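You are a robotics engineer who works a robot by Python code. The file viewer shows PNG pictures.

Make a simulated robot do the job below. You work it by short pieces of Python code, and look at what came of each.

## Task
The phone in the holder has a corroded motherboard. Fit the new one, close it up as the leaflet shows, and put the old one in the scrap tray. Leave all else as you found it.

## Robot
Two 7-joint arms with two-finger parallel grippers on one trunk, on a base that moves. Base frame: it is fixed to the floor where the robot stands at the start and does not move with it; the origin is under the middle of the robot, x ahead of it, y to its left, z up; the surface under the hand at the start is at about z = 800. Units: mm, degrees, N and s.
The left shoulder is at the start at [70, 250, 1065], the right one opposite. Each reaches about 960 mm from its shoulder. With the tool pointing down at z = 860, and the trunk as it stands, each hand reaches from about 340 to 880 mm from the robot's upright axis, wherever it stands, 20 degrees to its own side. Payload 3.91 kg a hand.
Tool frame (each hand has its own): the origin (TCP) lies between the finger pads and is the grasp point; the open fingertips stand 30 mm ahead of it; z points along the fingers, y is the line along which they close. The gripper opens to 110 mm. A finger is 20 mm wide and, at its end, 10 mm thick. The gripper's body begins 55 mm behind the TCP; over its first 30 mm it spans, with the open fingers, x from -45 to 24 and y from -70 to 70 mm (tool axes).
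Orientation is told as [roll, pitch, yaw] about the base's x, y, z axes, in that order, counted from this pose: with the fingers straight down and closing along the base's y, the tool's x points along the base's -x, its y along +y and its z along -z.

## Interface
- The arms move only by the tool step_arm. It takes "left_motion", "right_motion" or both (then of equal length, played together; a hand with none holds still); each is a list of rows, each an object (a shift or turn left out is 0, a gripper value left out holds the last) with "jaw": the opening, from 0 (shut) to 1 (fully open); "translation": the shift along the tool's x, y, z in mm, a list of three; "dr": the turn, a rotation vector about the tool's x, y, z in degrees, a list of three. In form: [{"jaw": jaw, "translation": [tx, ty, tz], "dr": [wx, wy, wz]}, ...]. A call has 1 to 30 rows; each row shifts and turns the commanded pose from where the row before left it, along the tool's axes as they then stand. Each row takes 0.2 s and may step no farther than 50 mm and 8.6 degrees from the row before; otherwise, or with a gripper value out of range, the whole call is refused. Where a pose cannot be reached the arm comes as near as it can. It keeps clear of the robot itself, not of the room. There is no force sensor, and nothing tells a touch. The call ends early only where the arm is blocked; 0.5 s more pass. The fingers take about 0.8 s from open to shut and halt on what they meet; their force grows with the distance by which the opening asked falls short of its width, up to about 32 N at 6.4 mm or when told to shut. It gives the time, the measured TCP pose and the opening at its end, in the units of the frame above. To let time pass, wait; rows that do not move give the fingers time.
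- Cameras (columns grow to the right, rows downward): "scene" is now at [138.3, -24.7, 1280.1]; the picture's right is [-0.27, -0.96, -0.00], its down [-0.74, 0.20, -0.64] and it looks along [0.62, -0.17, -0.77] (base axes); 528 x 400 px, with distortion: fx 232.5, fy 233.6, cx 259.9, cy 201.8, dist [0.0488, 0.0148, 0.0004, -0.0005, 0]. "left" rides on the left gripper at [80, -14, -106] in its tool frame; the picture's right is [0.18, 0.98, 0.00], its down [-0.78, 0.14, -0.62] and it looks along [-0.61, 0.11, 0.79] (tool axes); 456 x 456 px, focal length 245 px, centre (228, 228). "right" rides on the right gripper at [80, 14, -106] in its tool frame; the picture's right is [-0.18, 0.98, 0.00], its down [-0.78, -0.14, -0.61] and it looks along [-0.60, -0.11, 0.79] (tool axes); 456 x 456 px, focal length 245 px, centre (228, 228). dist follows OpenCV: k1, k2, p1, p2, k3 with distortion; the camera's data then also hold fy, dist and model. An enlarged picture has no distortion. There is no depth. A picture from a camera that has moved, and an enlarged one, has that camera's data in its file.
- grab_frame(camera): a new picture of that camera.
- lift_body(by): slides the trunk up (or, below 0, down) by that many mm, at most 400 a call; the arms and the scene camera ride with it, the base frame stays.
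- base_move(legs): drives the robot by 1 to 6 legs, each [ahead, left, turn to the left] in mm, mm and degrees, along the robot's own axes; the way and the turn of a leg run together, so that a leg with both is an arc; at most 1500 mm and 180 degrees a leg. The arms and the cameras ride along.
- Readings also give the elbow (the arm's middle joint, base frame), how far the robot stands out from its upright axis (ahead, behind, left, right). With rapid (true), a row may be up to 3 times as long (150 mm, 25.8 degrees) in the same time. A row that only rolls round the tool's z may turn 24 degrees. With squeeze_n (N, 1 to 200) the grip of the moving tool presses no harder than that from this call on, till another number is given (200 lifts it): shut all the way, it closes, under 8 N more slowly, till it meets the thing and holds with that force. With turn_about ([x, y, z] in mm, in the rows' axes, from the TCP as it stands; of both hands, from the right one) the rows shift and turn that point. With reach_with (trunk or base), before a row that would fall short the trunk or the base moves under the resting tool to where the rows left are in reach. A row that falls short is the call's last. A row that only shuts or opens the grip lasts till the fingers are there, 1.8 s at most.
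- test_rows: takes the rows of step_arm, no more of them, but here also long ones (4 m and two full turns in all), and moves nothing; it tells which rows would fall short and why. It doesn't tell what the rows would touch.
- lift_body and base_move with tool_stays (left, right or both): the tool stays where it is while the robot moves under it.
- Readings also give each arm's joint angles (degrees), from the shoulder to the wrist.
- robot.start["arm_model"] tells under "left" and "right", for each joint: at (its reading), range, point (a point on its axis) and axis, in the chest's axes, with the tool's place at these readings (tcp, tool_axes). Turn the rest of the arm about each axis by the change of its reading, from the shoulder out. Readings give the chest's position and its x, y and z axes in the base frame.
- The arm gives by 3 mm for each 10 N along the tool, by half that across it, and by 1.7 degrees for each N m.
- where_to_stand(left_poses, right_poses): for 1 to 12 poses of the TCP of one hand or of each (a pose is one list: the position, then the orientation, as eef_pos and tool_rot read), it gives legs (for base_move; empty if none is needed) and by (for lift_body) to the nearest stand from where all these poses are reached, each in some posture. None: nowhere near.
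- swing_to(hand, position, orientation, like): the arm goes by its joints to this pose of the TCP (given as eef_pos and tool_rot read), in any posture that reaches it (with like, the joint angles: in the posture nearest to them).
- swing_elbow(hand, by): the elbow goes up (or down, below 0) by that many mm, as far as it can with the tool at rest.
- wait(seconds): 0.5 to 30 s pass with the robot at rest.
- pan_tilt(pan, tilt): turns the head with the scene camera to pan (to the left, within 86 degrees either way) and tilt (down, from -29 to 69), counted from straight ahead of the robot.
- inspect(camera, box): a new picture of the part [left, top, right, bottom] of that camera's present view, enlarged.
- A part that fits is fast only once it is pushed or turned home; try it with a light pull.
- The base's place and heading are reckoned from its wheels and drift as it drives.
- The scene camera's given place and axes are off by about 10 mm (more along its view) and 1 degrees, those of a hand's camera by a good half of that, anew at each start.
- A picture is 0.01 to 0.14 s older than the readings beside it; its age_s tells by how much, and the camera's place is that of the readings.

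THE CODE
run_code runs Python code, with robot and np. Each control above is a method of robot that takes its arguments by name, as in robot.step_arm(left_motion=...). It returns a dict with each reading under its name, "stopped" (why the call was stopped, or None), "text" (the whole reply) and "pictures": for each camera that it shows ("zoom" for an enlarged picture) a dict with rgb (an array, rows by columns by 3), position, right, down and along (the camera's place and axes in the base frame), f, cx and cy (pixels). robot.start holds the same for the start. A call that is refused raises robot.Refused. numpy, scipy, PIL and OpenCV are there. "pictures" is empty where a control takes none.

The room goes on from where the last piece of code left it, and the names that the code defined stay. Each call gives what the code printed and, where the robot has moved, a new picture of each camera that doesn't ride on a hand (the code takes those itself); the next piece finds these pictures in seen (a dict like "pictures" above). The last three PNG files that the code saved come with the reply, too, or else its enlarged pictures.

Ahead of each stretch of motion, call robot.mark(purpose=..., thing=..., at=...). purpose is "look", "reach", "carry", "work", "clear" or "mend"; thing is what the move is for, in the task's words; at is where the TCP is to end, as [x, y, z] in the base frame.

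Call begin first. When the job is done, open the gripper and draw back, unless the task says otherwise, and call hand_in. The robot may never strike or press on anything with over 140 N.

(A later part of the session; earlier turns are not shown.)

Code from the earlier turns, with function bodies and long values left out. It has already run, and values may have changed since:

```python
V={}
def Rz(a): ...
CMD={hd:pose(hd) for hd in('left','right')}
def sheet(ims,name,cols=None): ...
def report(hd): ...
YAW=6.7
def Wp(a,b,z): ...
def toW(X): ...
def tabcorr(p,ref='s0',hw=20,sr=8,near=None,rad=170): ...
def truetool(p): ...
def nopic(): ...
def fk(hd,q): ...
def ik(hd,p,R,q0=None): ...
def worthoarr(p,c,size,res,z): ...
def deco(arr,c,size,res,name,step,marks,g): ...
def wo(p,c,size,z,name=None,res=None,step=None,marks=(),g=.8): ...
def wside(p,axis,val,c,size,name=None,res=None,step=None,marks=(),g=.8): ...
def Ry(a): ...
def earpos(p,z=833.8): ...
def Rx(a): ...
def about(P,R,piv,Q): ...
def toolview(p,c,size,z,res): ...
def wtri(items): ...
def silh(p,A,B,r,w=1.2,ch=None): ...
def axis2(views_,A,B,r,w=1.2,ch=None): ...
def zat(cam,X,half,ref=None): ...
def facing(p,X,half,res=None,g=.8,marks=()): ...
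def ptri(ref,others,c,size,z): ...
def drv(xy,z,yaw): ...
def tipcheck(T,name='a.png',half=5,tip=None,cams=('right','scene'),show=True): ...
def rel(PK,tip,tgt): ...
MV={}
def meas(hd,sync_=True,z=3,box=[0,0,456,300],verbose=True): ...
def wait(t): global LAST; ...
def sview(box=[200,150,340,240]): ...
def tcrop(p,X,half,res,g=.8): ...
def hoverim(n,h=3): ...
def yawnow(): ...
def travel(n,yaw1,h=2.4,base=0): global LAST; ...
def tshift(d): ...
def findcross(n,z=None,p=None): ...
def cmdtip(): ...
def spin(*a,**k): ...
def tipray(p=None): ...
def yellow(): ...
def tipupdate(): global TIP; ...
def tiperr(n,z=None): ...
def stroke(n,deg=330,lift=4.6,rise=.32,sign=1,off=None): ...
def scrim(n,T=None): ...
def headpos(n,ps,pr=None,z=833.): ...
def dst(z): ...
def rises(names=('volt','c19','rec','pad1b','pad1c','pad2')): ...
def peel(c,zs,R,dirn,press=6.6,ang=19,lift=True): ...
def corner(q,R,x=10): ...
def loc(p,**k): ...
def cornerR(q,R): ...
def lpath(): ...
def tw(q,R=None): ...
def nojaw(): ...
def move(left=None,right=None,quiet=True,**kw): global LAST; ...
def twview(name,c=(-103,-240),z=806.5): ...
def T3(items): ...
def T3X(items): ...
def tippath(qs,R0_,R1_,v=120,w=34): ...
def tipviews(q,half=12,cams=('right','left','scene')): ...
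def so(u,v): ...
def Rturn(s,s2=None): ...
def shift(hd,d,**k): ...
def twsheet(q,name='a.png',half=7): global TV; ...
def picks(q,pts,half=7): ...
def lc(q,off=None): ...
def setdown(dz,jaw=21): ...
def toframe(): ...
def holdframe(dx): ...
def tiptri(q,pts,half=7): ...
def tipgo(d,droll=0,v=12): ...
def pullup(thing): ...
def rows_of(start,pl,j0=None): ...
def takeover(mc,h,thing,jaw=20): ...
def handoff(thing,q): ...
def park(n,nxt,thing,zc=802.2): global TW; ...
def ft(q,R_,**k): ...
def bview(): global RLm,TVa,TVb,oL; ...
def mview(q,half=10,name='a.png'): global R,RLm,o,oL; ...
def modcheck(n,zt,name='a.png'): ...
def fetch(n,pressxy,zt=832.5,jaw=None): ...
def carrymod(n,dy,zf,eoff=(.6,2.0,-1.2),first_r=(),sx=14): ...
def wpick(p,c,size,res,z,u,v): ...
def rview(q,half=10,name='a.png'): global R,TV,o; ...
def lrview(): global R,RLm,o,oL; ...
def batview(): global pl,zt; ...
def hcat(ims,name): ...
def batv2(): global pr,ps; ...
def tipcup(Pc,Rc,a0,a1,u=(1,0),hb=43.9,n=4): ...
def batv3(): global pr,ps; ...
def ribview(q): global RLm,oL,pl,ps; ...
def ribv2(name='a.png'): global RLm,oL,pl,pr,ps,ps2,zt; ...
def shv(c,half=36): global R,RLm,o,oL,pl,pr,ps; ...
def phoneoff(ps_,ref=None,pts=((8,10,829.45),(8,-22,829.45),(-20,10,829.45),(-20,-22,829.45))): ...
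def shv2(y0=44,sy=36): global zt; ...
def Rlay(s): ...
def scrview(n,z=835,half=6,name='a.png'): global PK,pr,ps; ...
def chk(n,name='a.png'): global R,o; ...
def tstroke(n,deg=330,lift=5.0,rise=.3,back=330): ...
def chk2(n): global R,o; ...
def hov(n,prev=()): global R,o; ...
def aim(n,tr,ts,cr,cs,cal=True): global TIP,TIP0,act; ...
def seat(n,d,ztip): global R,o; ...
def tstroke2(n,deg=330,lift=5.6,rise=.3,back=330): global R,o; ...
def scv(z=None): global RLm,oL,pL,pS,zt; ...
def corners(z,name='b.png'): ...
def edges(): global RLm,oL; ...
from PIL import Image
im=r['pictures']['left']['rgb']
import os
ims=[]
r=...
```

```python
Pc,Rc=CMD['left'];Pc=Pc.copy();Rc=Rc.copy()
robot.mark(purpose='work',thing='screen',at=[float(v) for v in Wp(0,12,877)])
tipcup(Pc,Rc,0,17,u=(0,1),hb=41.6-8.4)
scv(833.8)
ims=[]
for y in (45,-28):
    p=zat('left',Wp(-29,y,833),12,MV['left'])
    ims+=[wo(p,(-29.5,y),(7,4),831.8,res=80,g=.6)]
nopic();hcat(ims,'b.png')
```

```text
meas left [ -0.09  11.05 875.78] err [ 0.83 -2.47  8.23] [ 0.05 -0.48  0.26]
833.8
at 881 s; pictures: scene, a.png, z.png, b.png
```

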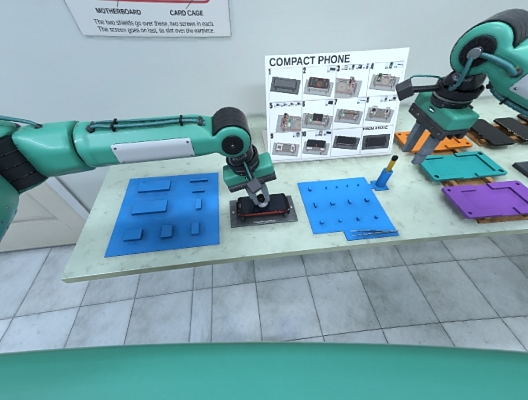

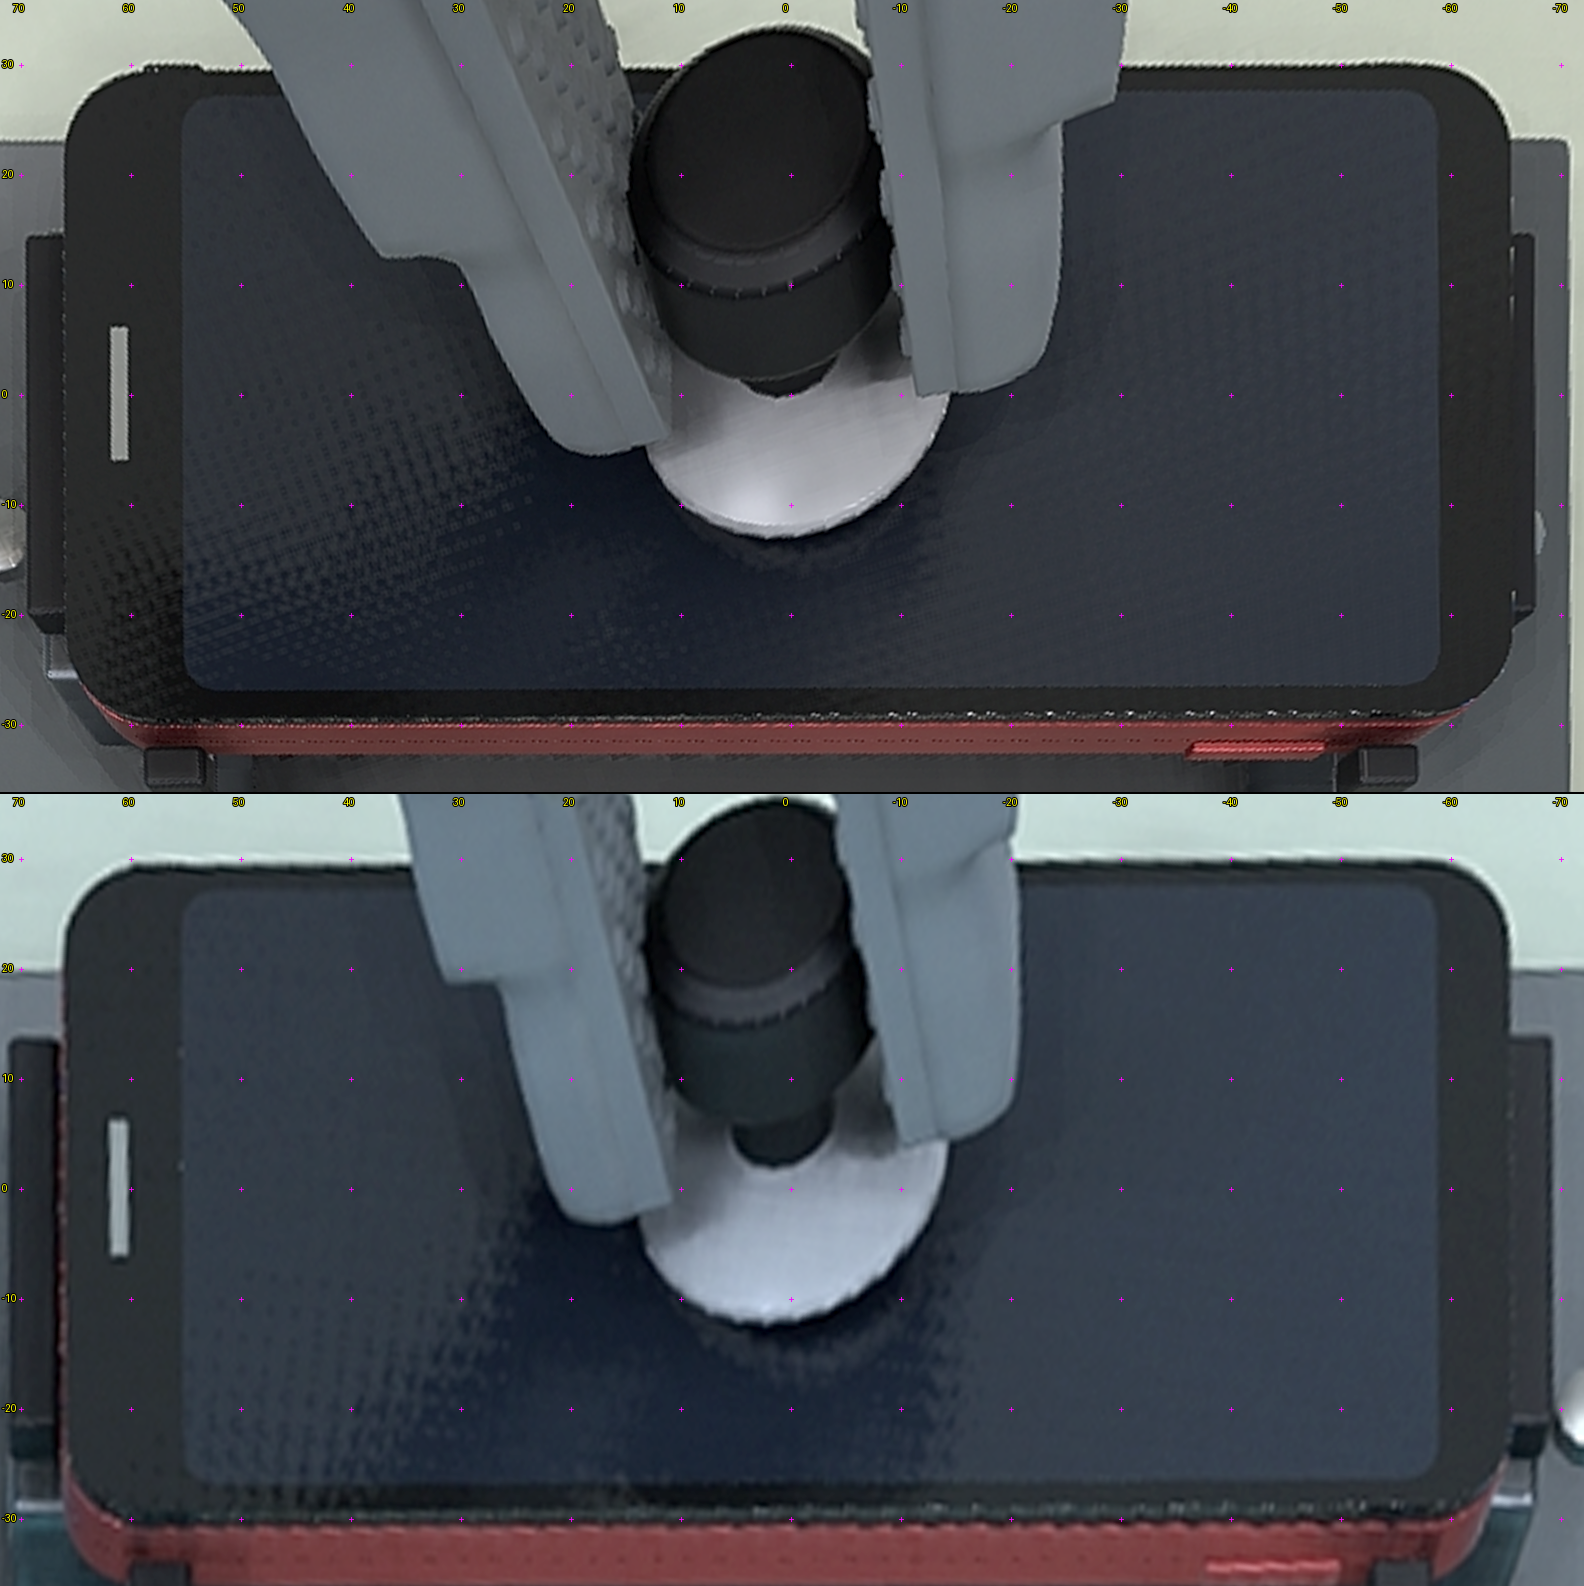

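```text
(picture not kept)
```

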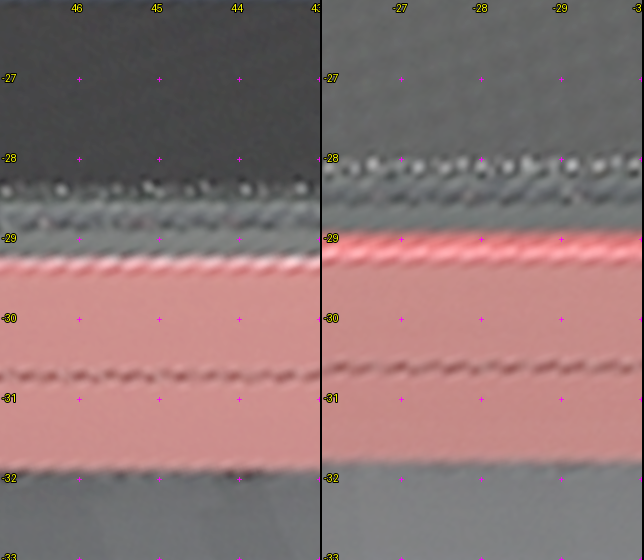

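```python
corners(831.8,'c.png')
ims=[]
for k in ('s3','l3','l4'):
    print(k,toW(V[k]['position']),V[k].get('delta'),V[k]['rgb'].shape,V[k]['f'])
    for c in ((24,60),(24,-60),(-24,60),(-24,-60)):
        ims.append(wo(V[k],c,(18,18),831.8,res=22,g=.65))
sheet(ims,'b.png',cols=4)
print(toW(MV['left']['position']),toW(MV['scene']['position']))
```

```text
s3 [-376.49   68.39 1280.7 ] [ 0.27  0.2   0.05  0.03 -0.02  0.02] (790, 1324, 3) 1414.9
l3 [ -80.04  -11.94 1012.5 ] [-0.95 -0.74 -0.36 -0.01  0.02  0.01] (1503, 2285, 3) 1229.7
l4 [-80.23 -15.24 982.2 ] [ 0.41  0.19  1.35  0.03 -0.02 -0.01] (960, 1360, 3) 981.6
[-80.99  27.13 980.3 ] [-377.81   68.35 1321.2 ]
at 881 s; pictures: z.png, c.png, b.png
```

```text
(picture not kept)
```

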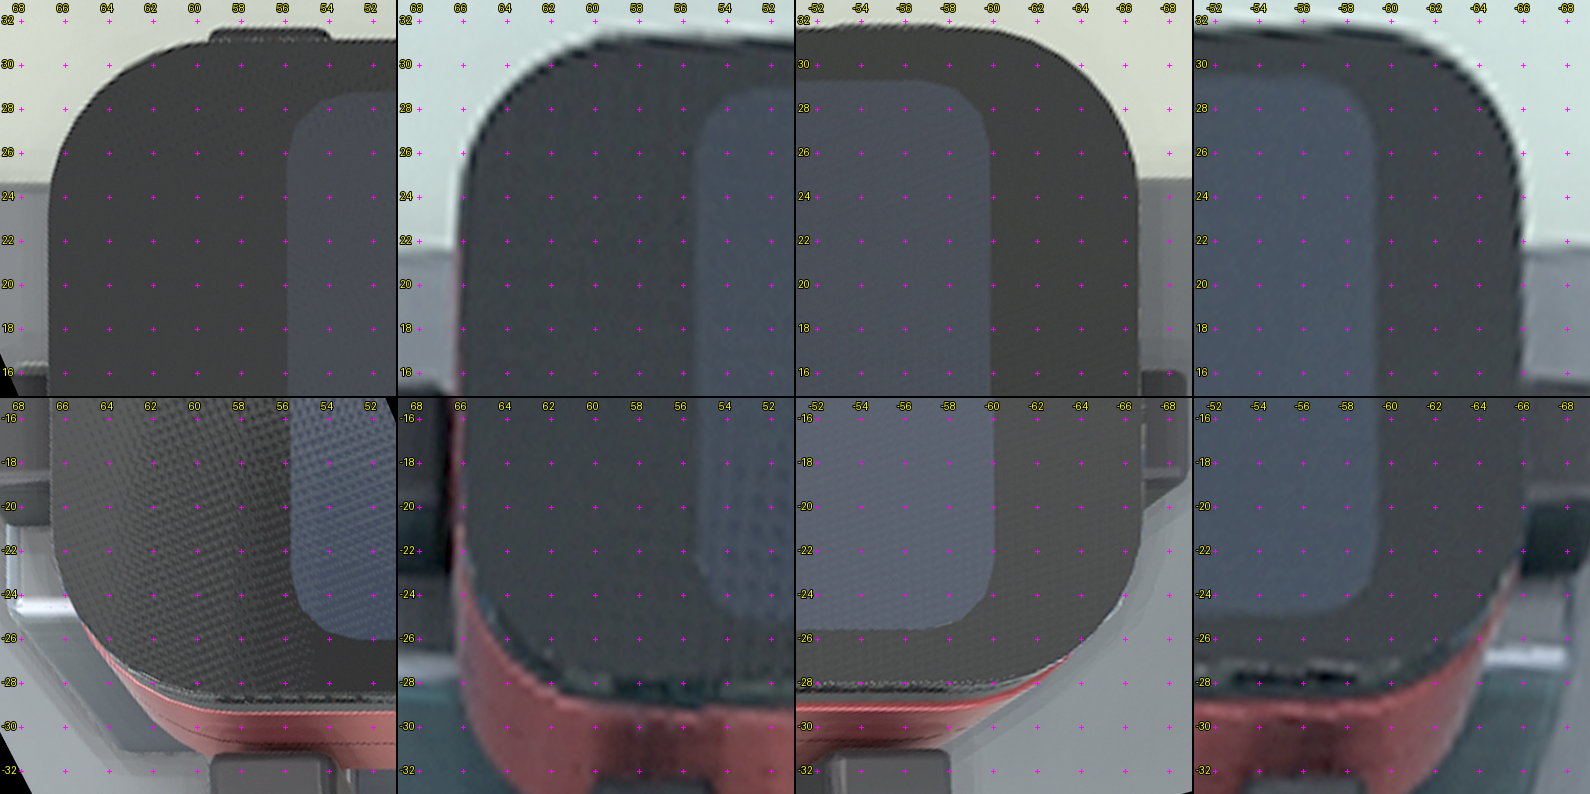

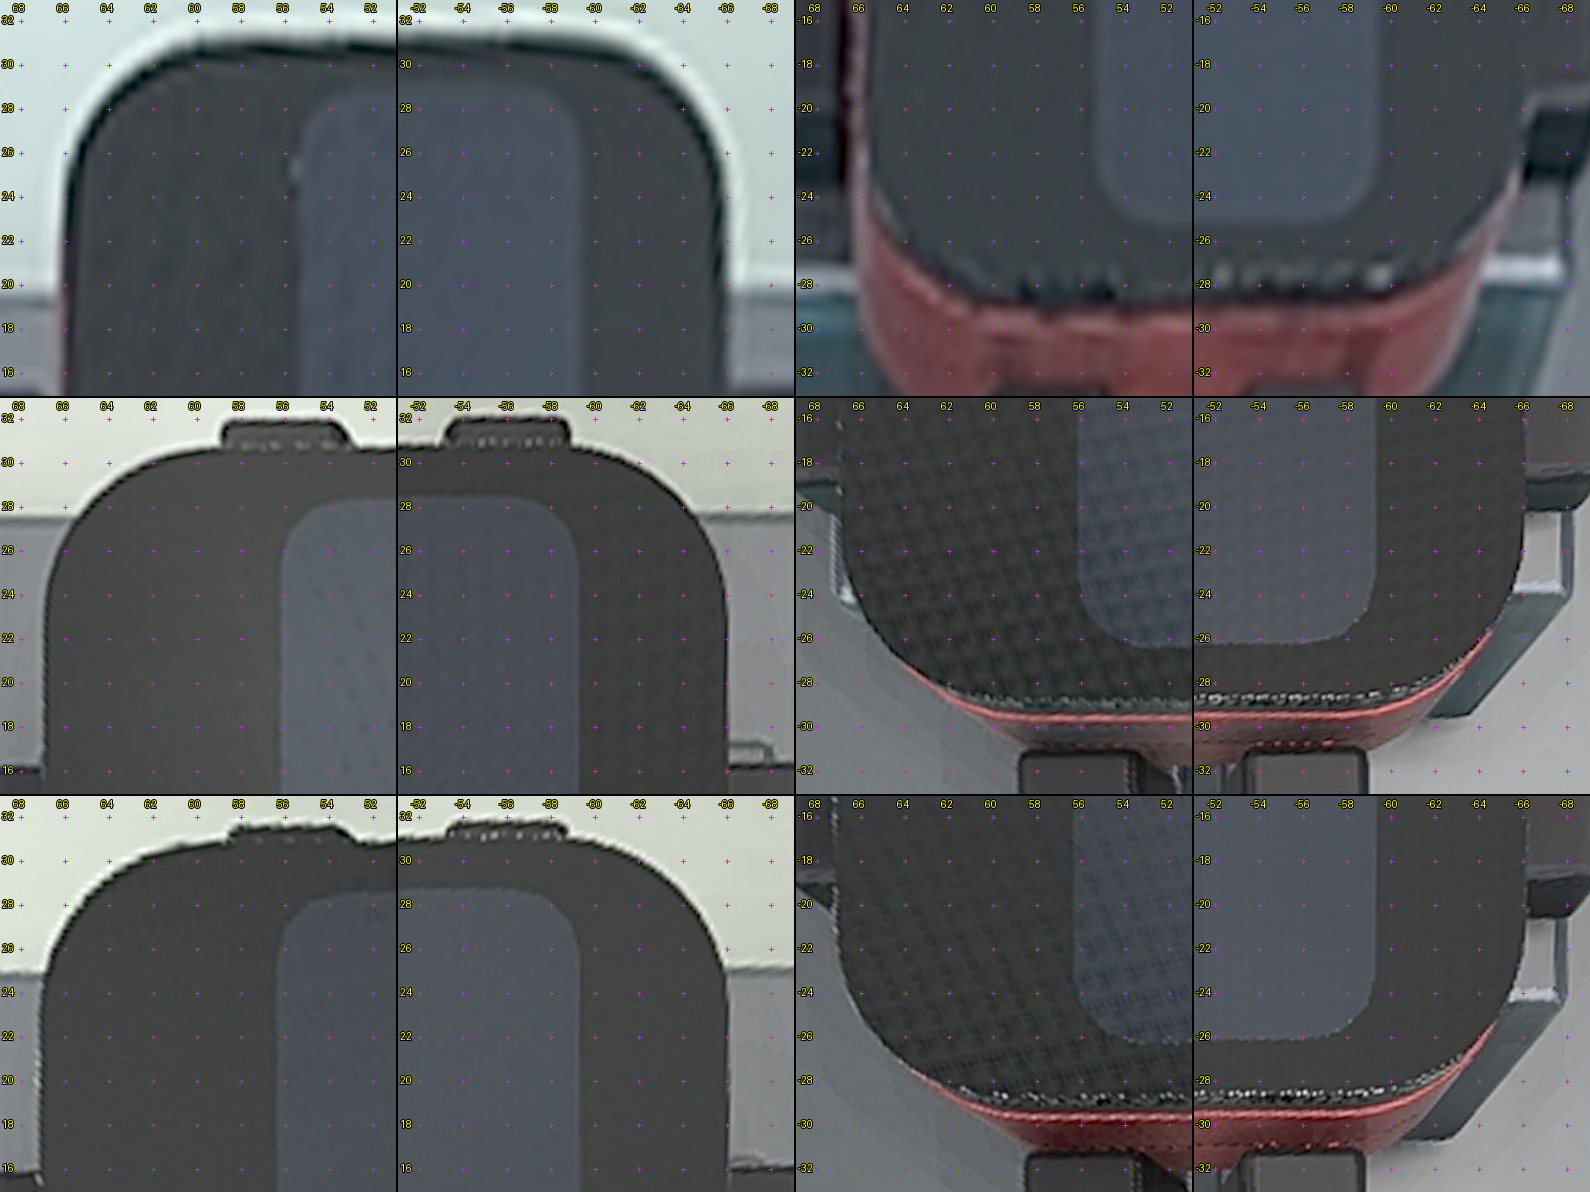

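```python
def ledge(ys=(52,35,15,-5,-28,-52),name='b.png',base=None):
    ims=[];out=[]
    for y in ys:
        p=base if base is not None else zat('left',Wp(-29,y,833),12,MV['left'])
        a=worthoarr(p,(-29.0,y),(8,4),80,831.8).astype(float)
        pr=a.mean(1);xs=-25-(np.arange(len(pr))+.5)/80
        red=pr[:,0]-pr[:,1]
        th=(red[:150].mean()+np.median(red[400:470]))/2
        i=np.argmax(red>th)
        j=len(red)-1-np.argmax(red[::-1]>th)
        bl=pr[:,2]-pr[:,0]
        k=np.argmin(np.convolve(np.gradient(bl),np.ones(9)/9,'same')[20:200])+20
        out.append((y,xs[k],xs[i],xs[j]))
        ims.append(wo(p,(-29.0,y),(8,4),831.8,res=70,g=.6))
    nopic();hcat(ims,name);out=np.array(out);print(np.c_[out,out[:,1]-out[:,2],out[:,2]-out[:,3]].round(2))
ledge()
ledge(name='c.png',base=V['l4'])
```

```text
[[ 52.   -25.98 -29.24 -31.84   3.26   2.6 ]
 [ 35.   -25.92 -29.19 -31.84   3.28   2.65]
 [ 15.   -25.83 -29.09 -31.82   3.26   2.73]
 [ -5.   -25.74 -28.99 -31.79   3.25   2.8 ]
 [-28.   -25.63 -28.89 -31.76   3.26   2.86]
 [-52.   -25.53 -28.79 -31.34   3.26   2.55]]
[[ 52.   -26.17 -29.26 -31.83   3.09   2.57]
 [ 35.   -26.17 -29.28 -32.09   3.11   2.81]
 [ 15.   -26.16 -29.28 -32.06   3.12   2.77]
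 [ -5.   -26.14 -29.26 -32.03   3.11   2.77]
 [-28.   -26.12 -29.21 -32.01   3.09   2.8 ]
 [-52.   -26.09 -29.14 -31.88   3.05   2.74]]
at 881 s; pictures: b.png, z.png, c.png
```

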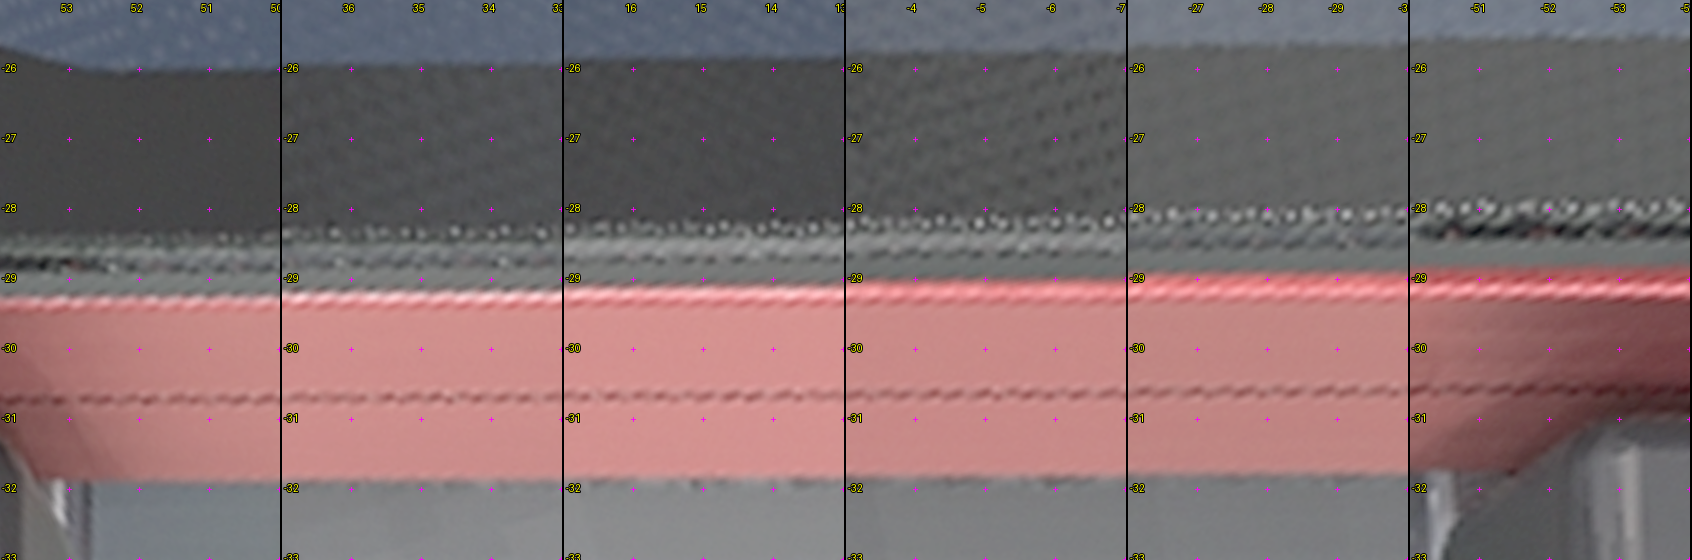

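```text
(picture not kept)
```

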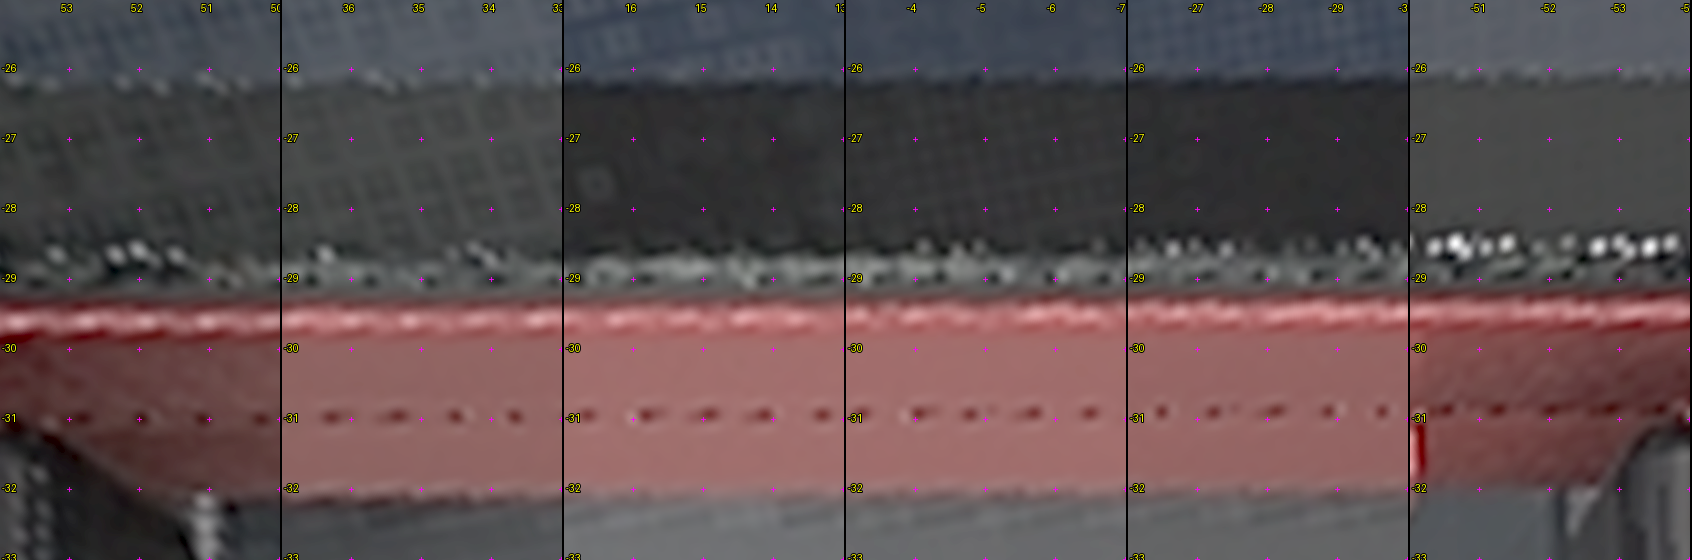

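```python
robot.mark(purpose='work',thing='screen',at=[float(v) for v in Wp(0,11,875.5)])
move(left=[shift('left',(0,0,-4),v=8)])
oL,RLm=meas('left',False,box=[0,0,456,400])
ledge();print(earpos(MV['left'],833.8))
```

```text
meas left [  0.03  10.99 875.7 ] err [ 0.95 -2.54 12.15] [-0.   -0.62  0.23]
[[ 52.   -25.97 -29.24 -31.86   3.27   2.61]
 [ 35.   -25.91 -29.18 -31.86   3.27   2.68]
 [ 15.   -25.82 -29.09 -31.83   3.27   2.74]
 [ -5.   -25.74 -28.99 -31.81   3.25   2.81]
 [-28.   -25.64 -28.89 -31.77   3.25   2.88]
 [-52.   -25.52 -28.78 -31.58   3.26   2.8 ]]
[  0.21  61.16 833.8 ]
at 881 s; pictures: scene, z.png, b.png
```

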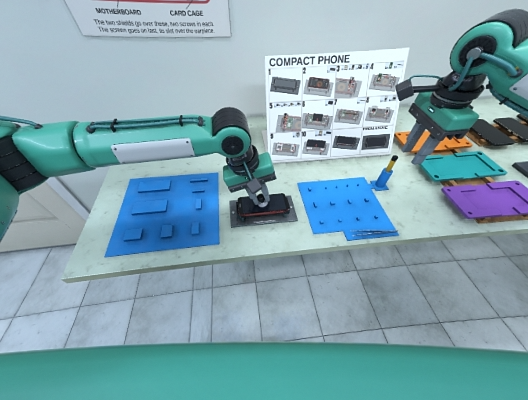

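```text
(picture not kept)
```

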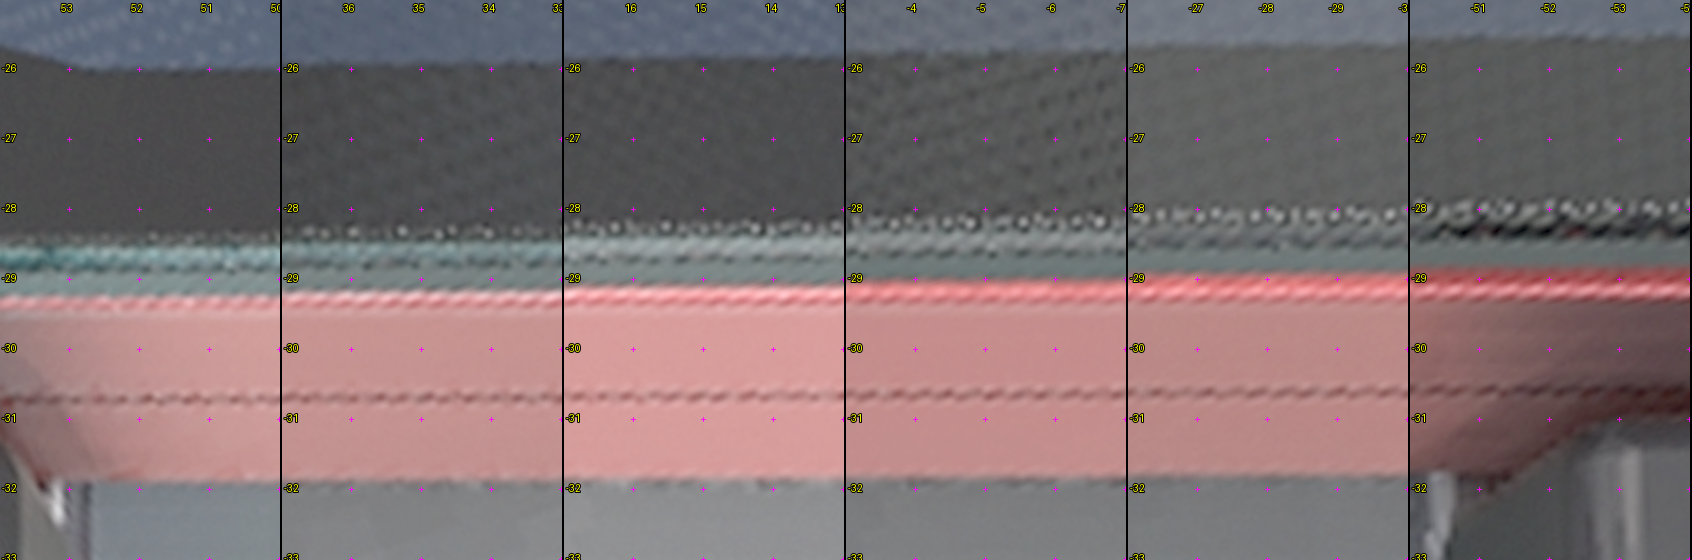

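```python
piv=Pc+Rz(YAW)@np.array([0,13,-33.2])
wps=[]
for a,dz in ((14,1),(9,4),(4,4.5),(0,4)):
    d=about(Pc,Rc,piv,Rx(-a));d['p']=d['p']+np.array([0,0,dz]);wps.append(dict(**d,w=14,v=20))
robot.mark(purpose='work',thing='screen',at=[float(v) for v in Wp(0,0.5,875.5)])
move(left=wps)
oL,RLm=meas('left',False,box=[0,0,456,400])
ledge();print(earpos(MV['left'],833.8))
sview([200,140,340,260]);pS=zat('scene',Wp(0,0,833),72);pS['delta']=MV['scene']['delta'];nopic()
V['s_pre']=pS
sheet([wside(V['s3'],'x',-29.6,(830,0),(22,144),res=11),wside(pS,'x',-29.6,(830,0),(22,144),res=11)],'a.png',cols=1)
```

```text
meas left [  0.76   0.59 874.78] err [ 1.68 -2.66  5.58] [-0.16 -0.14  0.06]
[[ 52.   -25.94 -29.16 -31.81   3.21   2.65]
 [ 35.   -25.88 -29.13 -31.78   3.25   2.65]
 [ 15.   -25.81 -29.06 -31.76   3.25   2.7 ]
 [ -5.   -25.73 -28.98 -31.73   3.25   2.75]
 [-28.   -25.64 -28.88 -31.71   3.24   2.82]
 [-52.   -25.54 -28.78 -31.66   3.24   2.88]]
[  0.3  61.5 833.8]
at 883 s; pictures: scene, b.png, z.png, a.png
```

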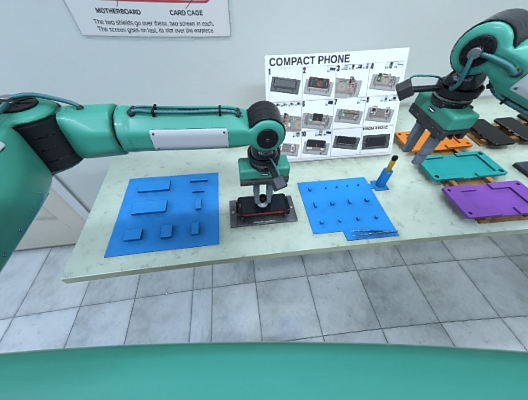

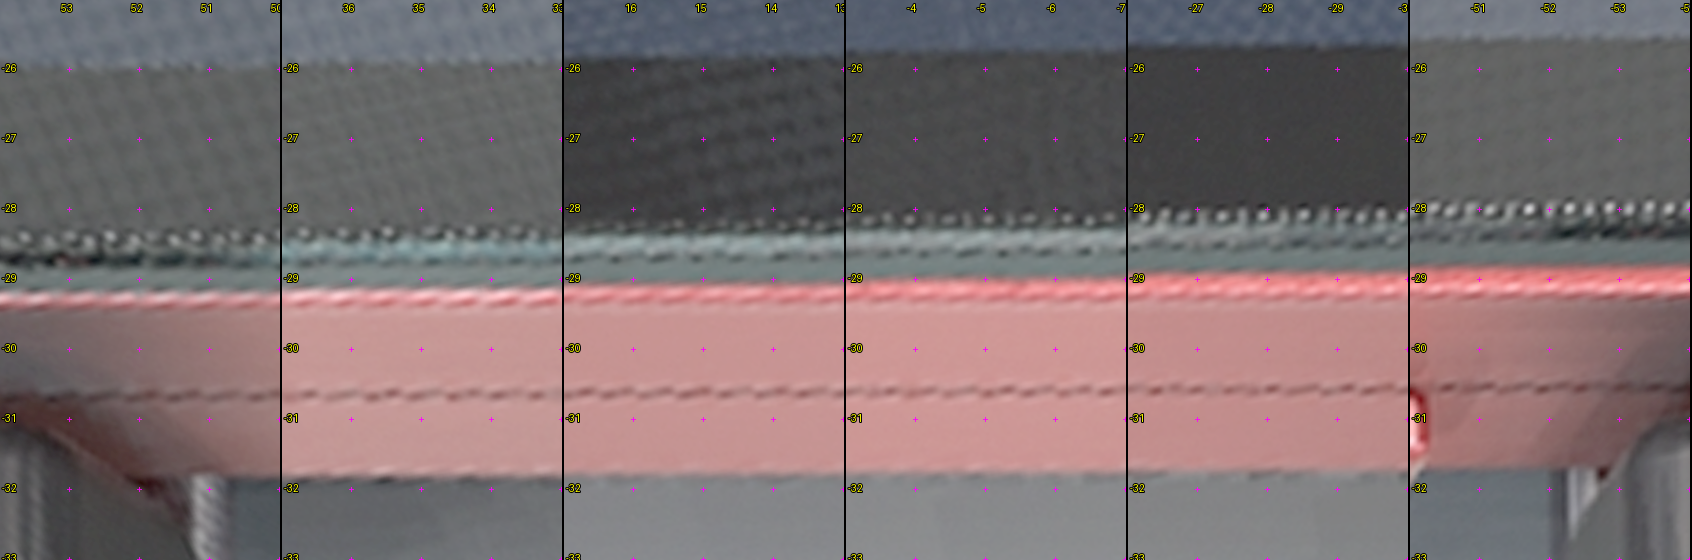

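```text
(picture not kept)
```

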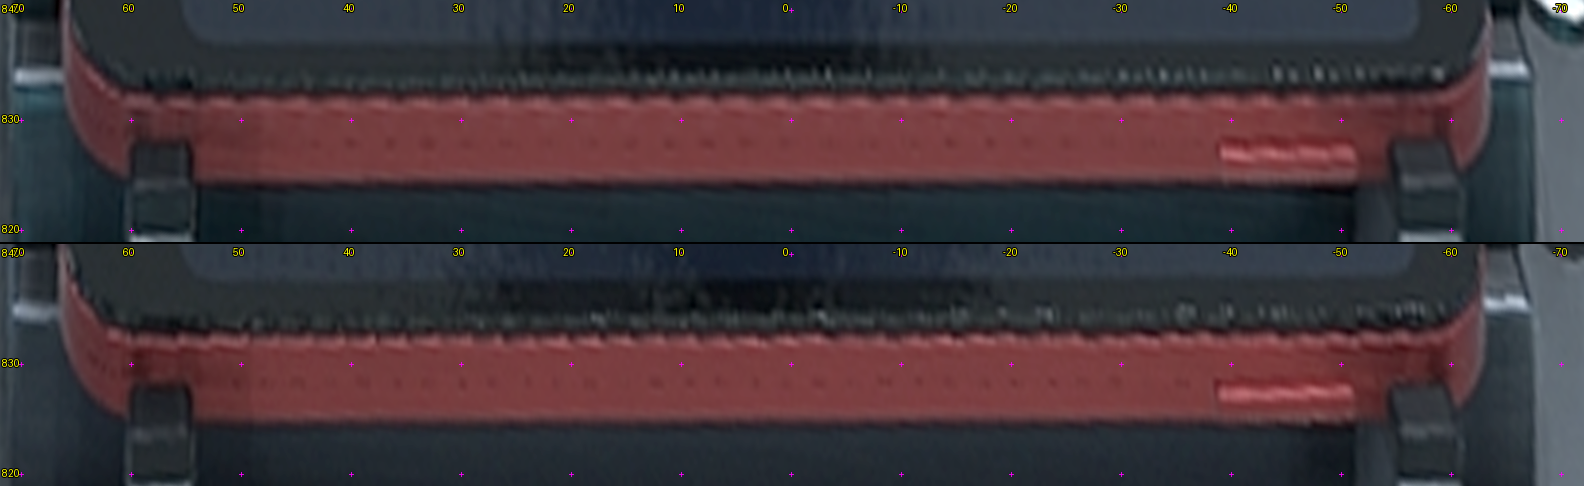

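```python
robot.mark(purpose='work',thing='screen',at=[float(v) for v in Wp(0.7,0.5,876.3)])
move(left=[shift('left',(0.7,0,5.2),v=10)])
oL,RLm=meas('left',False,box=[0,0,456,400])
ledge();print(earpos(MV['left'],toW(oL)[2]-41.0))
sview([200,140,340,260]);pS=zat('scene',Wp(0,0,833),72);pS['delta']=MV['scene']['delta'];nopic()
sheet([wside(V['s_pre'],'x',-29.6,(830,0),(22,144),res=11),wside(pS,'x',-29.6,(830,0),(22,144),res=11)],'a.png',cols=1)
```

```text
meas left [  0.78   0.48 876.56] err [ 1.   -2.77  2.16] [ 0.04 -0.07  0.03]
[[ 52.   -25.26 -28.42 -31.13   3.16   2.71]
 [ 35.   -25.26 -28.39 -31.13   3.14   2.74]
 [ 15.   -27.36 -28.34 -31.12   0.99   2.77]
 [ -5.   -27.31 -28.29 -31.13   0.99   2.84]
 [-28.   -27.12 -28.23 -31.13   1.11   2.9 ]
 [-52.   -27.16 -28.17 -31.11   1.01   2.94]]
[  0.39  61.63 835.56]
at 884 s; pictures: scene, b.png, z.png, a.png
```

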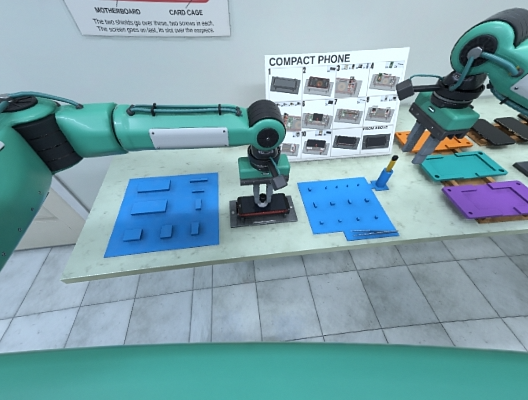

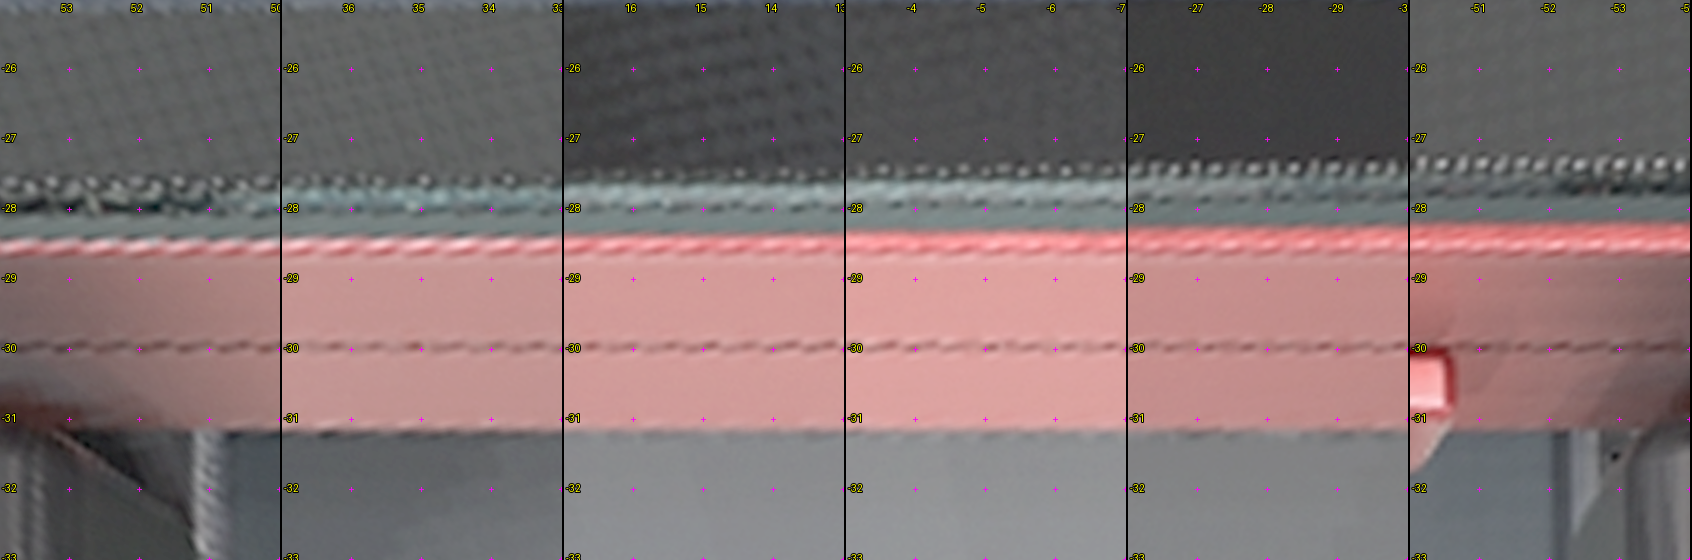

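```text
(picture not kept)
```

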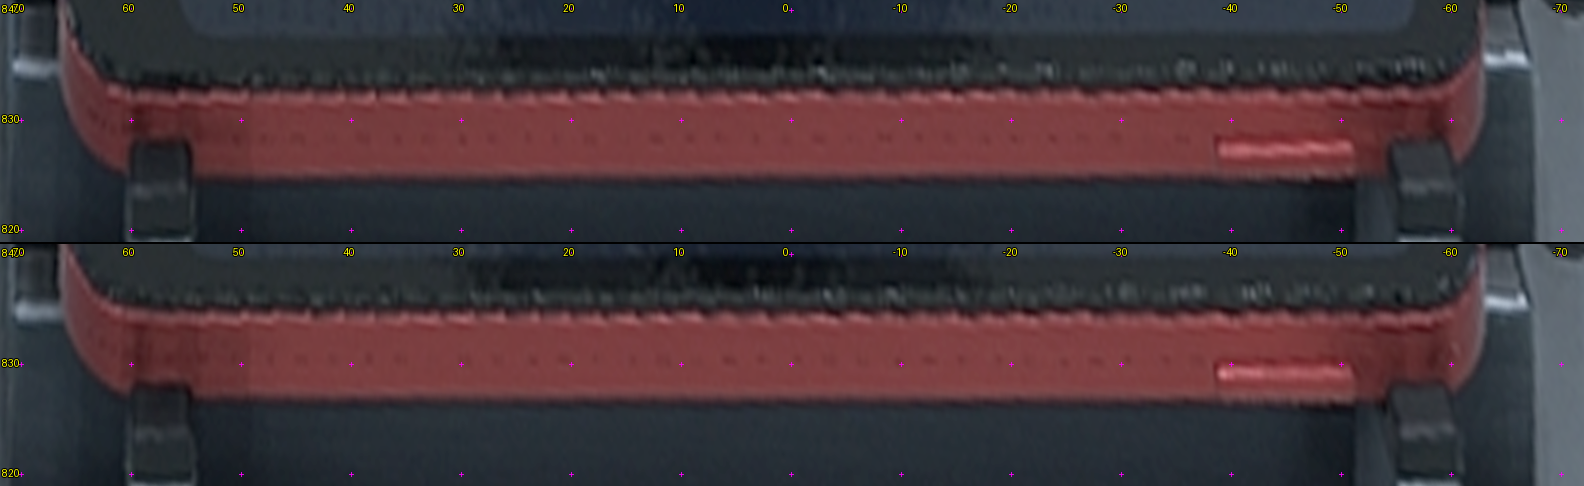

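```python
robot.mark(purpose='clear',thing='screen',at=[float(v) for v in Wp(0.7,11,875.5)])
move(left=[shift('left',(0,0,-8.8),v=14)])
oL,RLm=meas('left',False,box=[0,0,456,400])
Pc,Rc=CMD['left'];Pc=Pc.copy();Rc=Rc.copy()
if abs(toW(oL)[2]-874.7)<0.5:
    tipcup(Pc,Rc,0,17,u=(0,1),hb=34)
scv(833.8);ledge()
```

```text
meas left [  0.63   0.5  874.66] err [ 0.85 -2.75  9.06] [-0.01 -0.27  0.04]
meas left [  1.08  11.38 875.25] err [ 1.3  -2.38  7.33] [ 0.28 -0.22  0.05]
833.8
[[ 52.   -26.01 -29.24 -31.78   3.24   2.54]
 [ 35.   -25.94 -29.19 -31.78   3.25   2.59]
 [ 15.   -25.87 -29.11 -31.76   3.24   2.65]
 [ -5.   -25.79 -29.02 -31.73   3.23   2.71]
 [-28.   -25.69 -28.92 -31.71   3.22   2.79]
 [-52.   -25.58 -28.82 -31.56   3.24   2.74]]
at 888 s; pictures: scene, a.png, z.png, b.png
```

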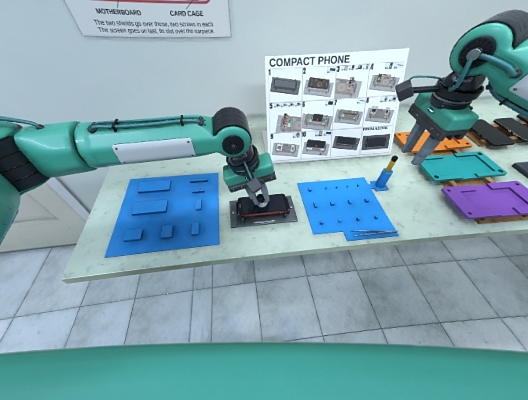

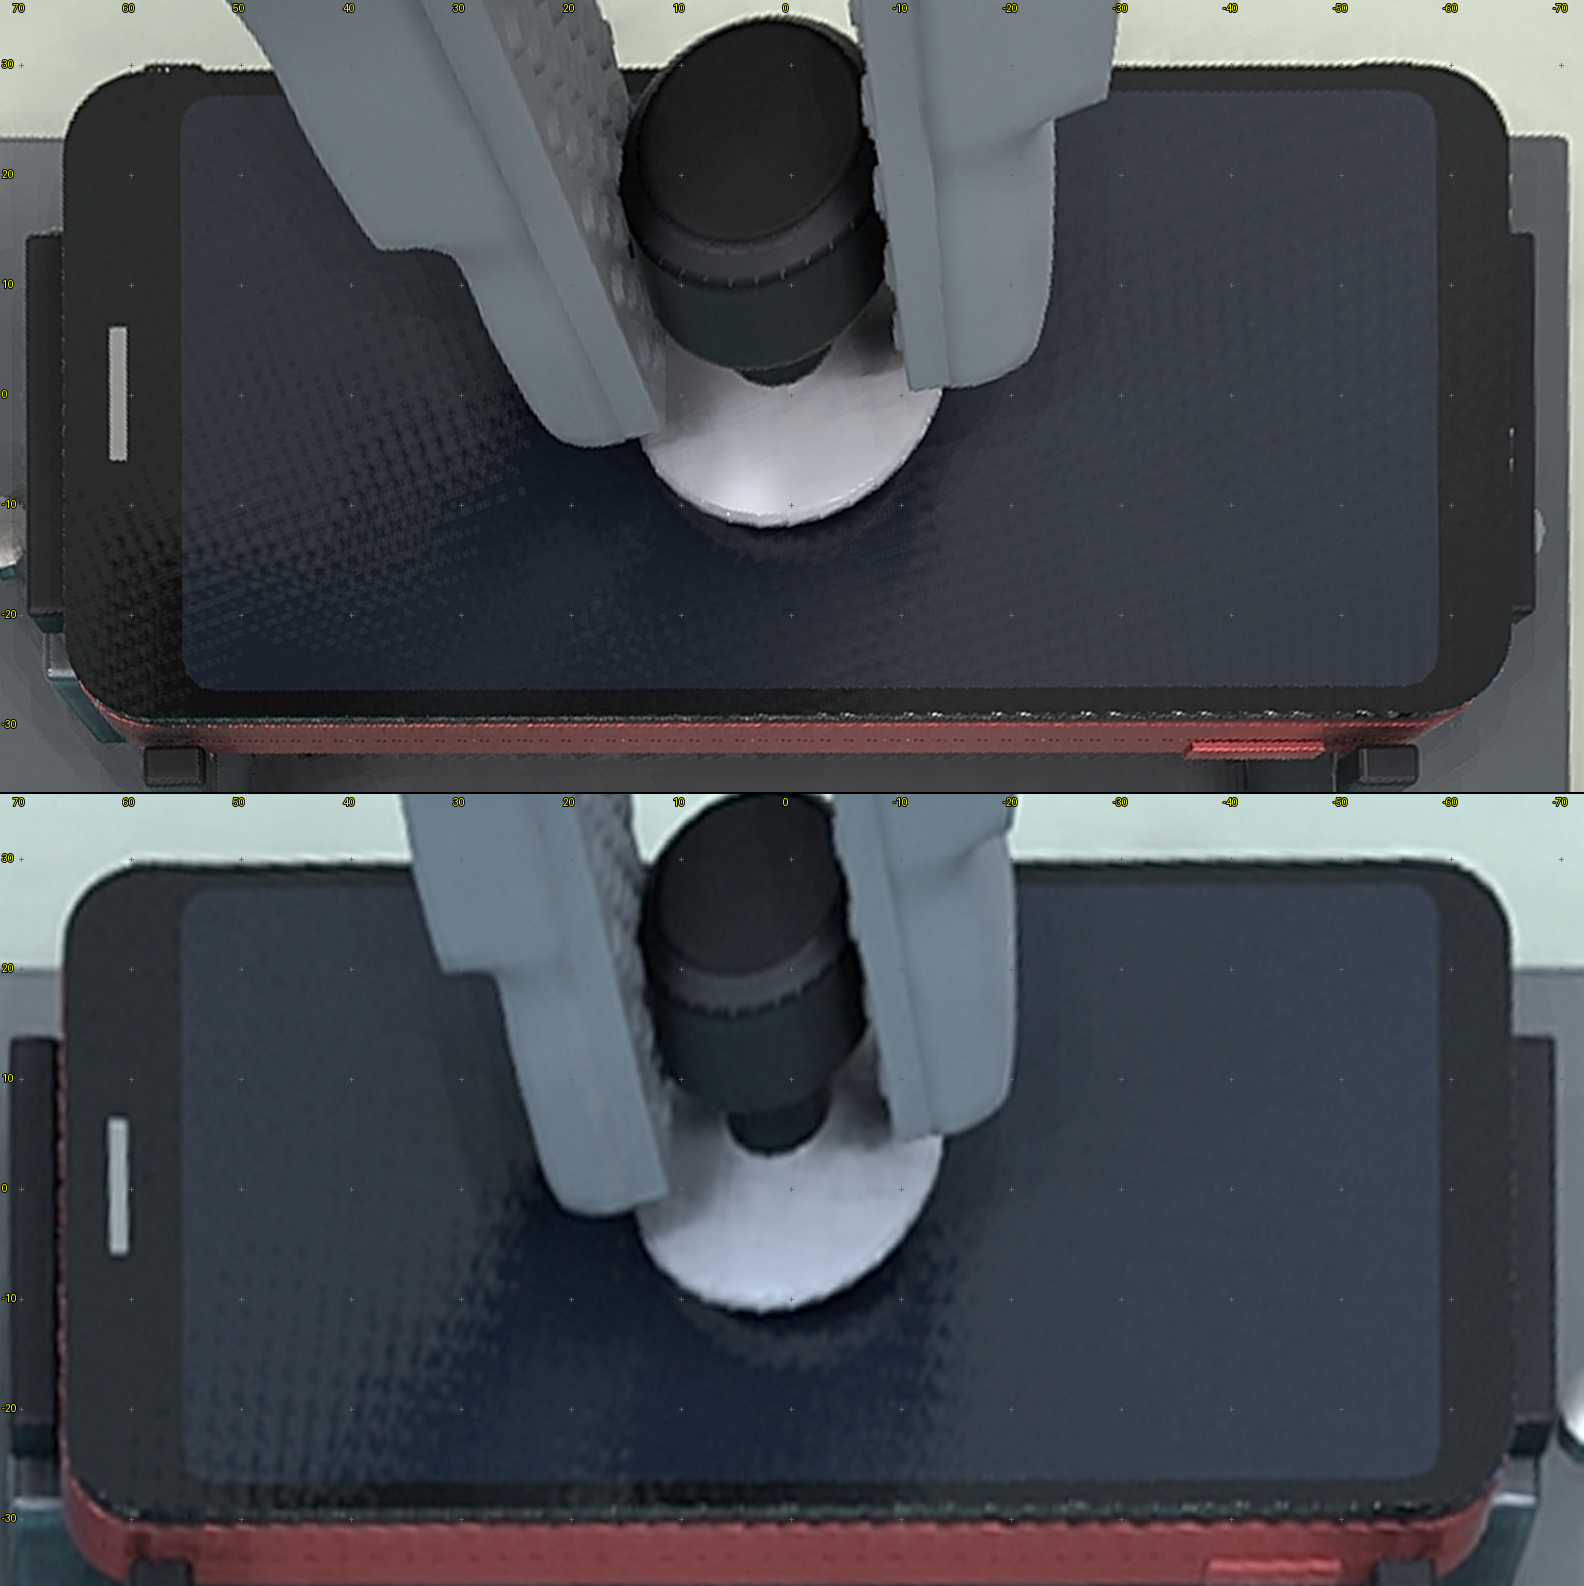

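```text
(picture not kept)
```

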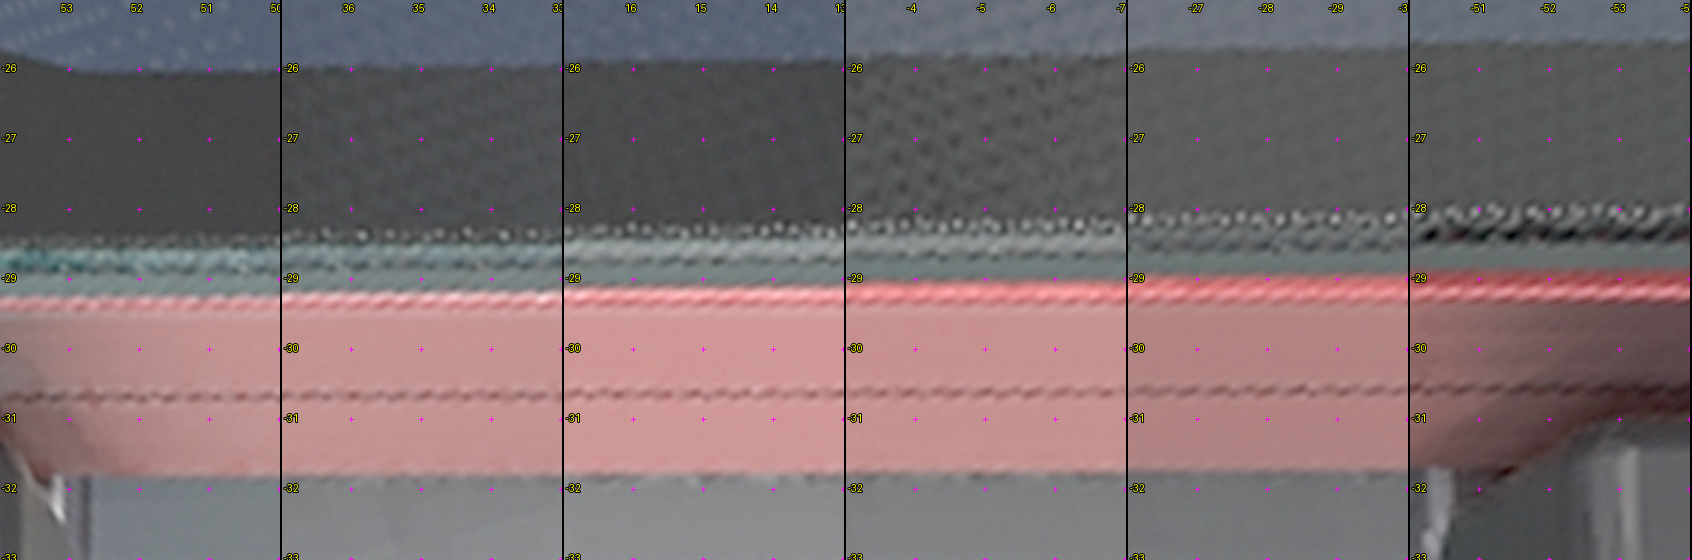

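```python
robot.mark(purpose='clear',thing='screen',at=[float(v) for v in Wp(0.5,14,892)])
move(left=[shift('left',(0,3,22),v=40)])
sview([200,140,340,260]);pS=zat('scene',Wp(0,0,833),72);pS['delta']=MV['scene']['delta']
pM=zat('scene',Wp(-17.8,279.8,802),90);pM['delta']=MV['scene']['delta'];nopic()
sheet([wside(V['s3'],'x',-29.6,(835,0),(32,144),res=11),wside(pS,'x',-29.6,(835,0),(32,144),res=11)],'a.png',cols=1)
hcat([wo(V['s0'],(-17.8,279.8),(160,160),801.6,res=4.5),wo(pM,(-17.8,279.8),(160,160),801.6,res=4.5)],'b.png')
```

```text
at 889 s; pictures: scene, z.png, a.png, b.png
```

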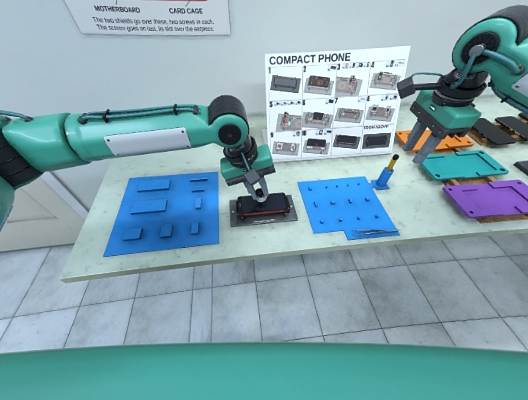

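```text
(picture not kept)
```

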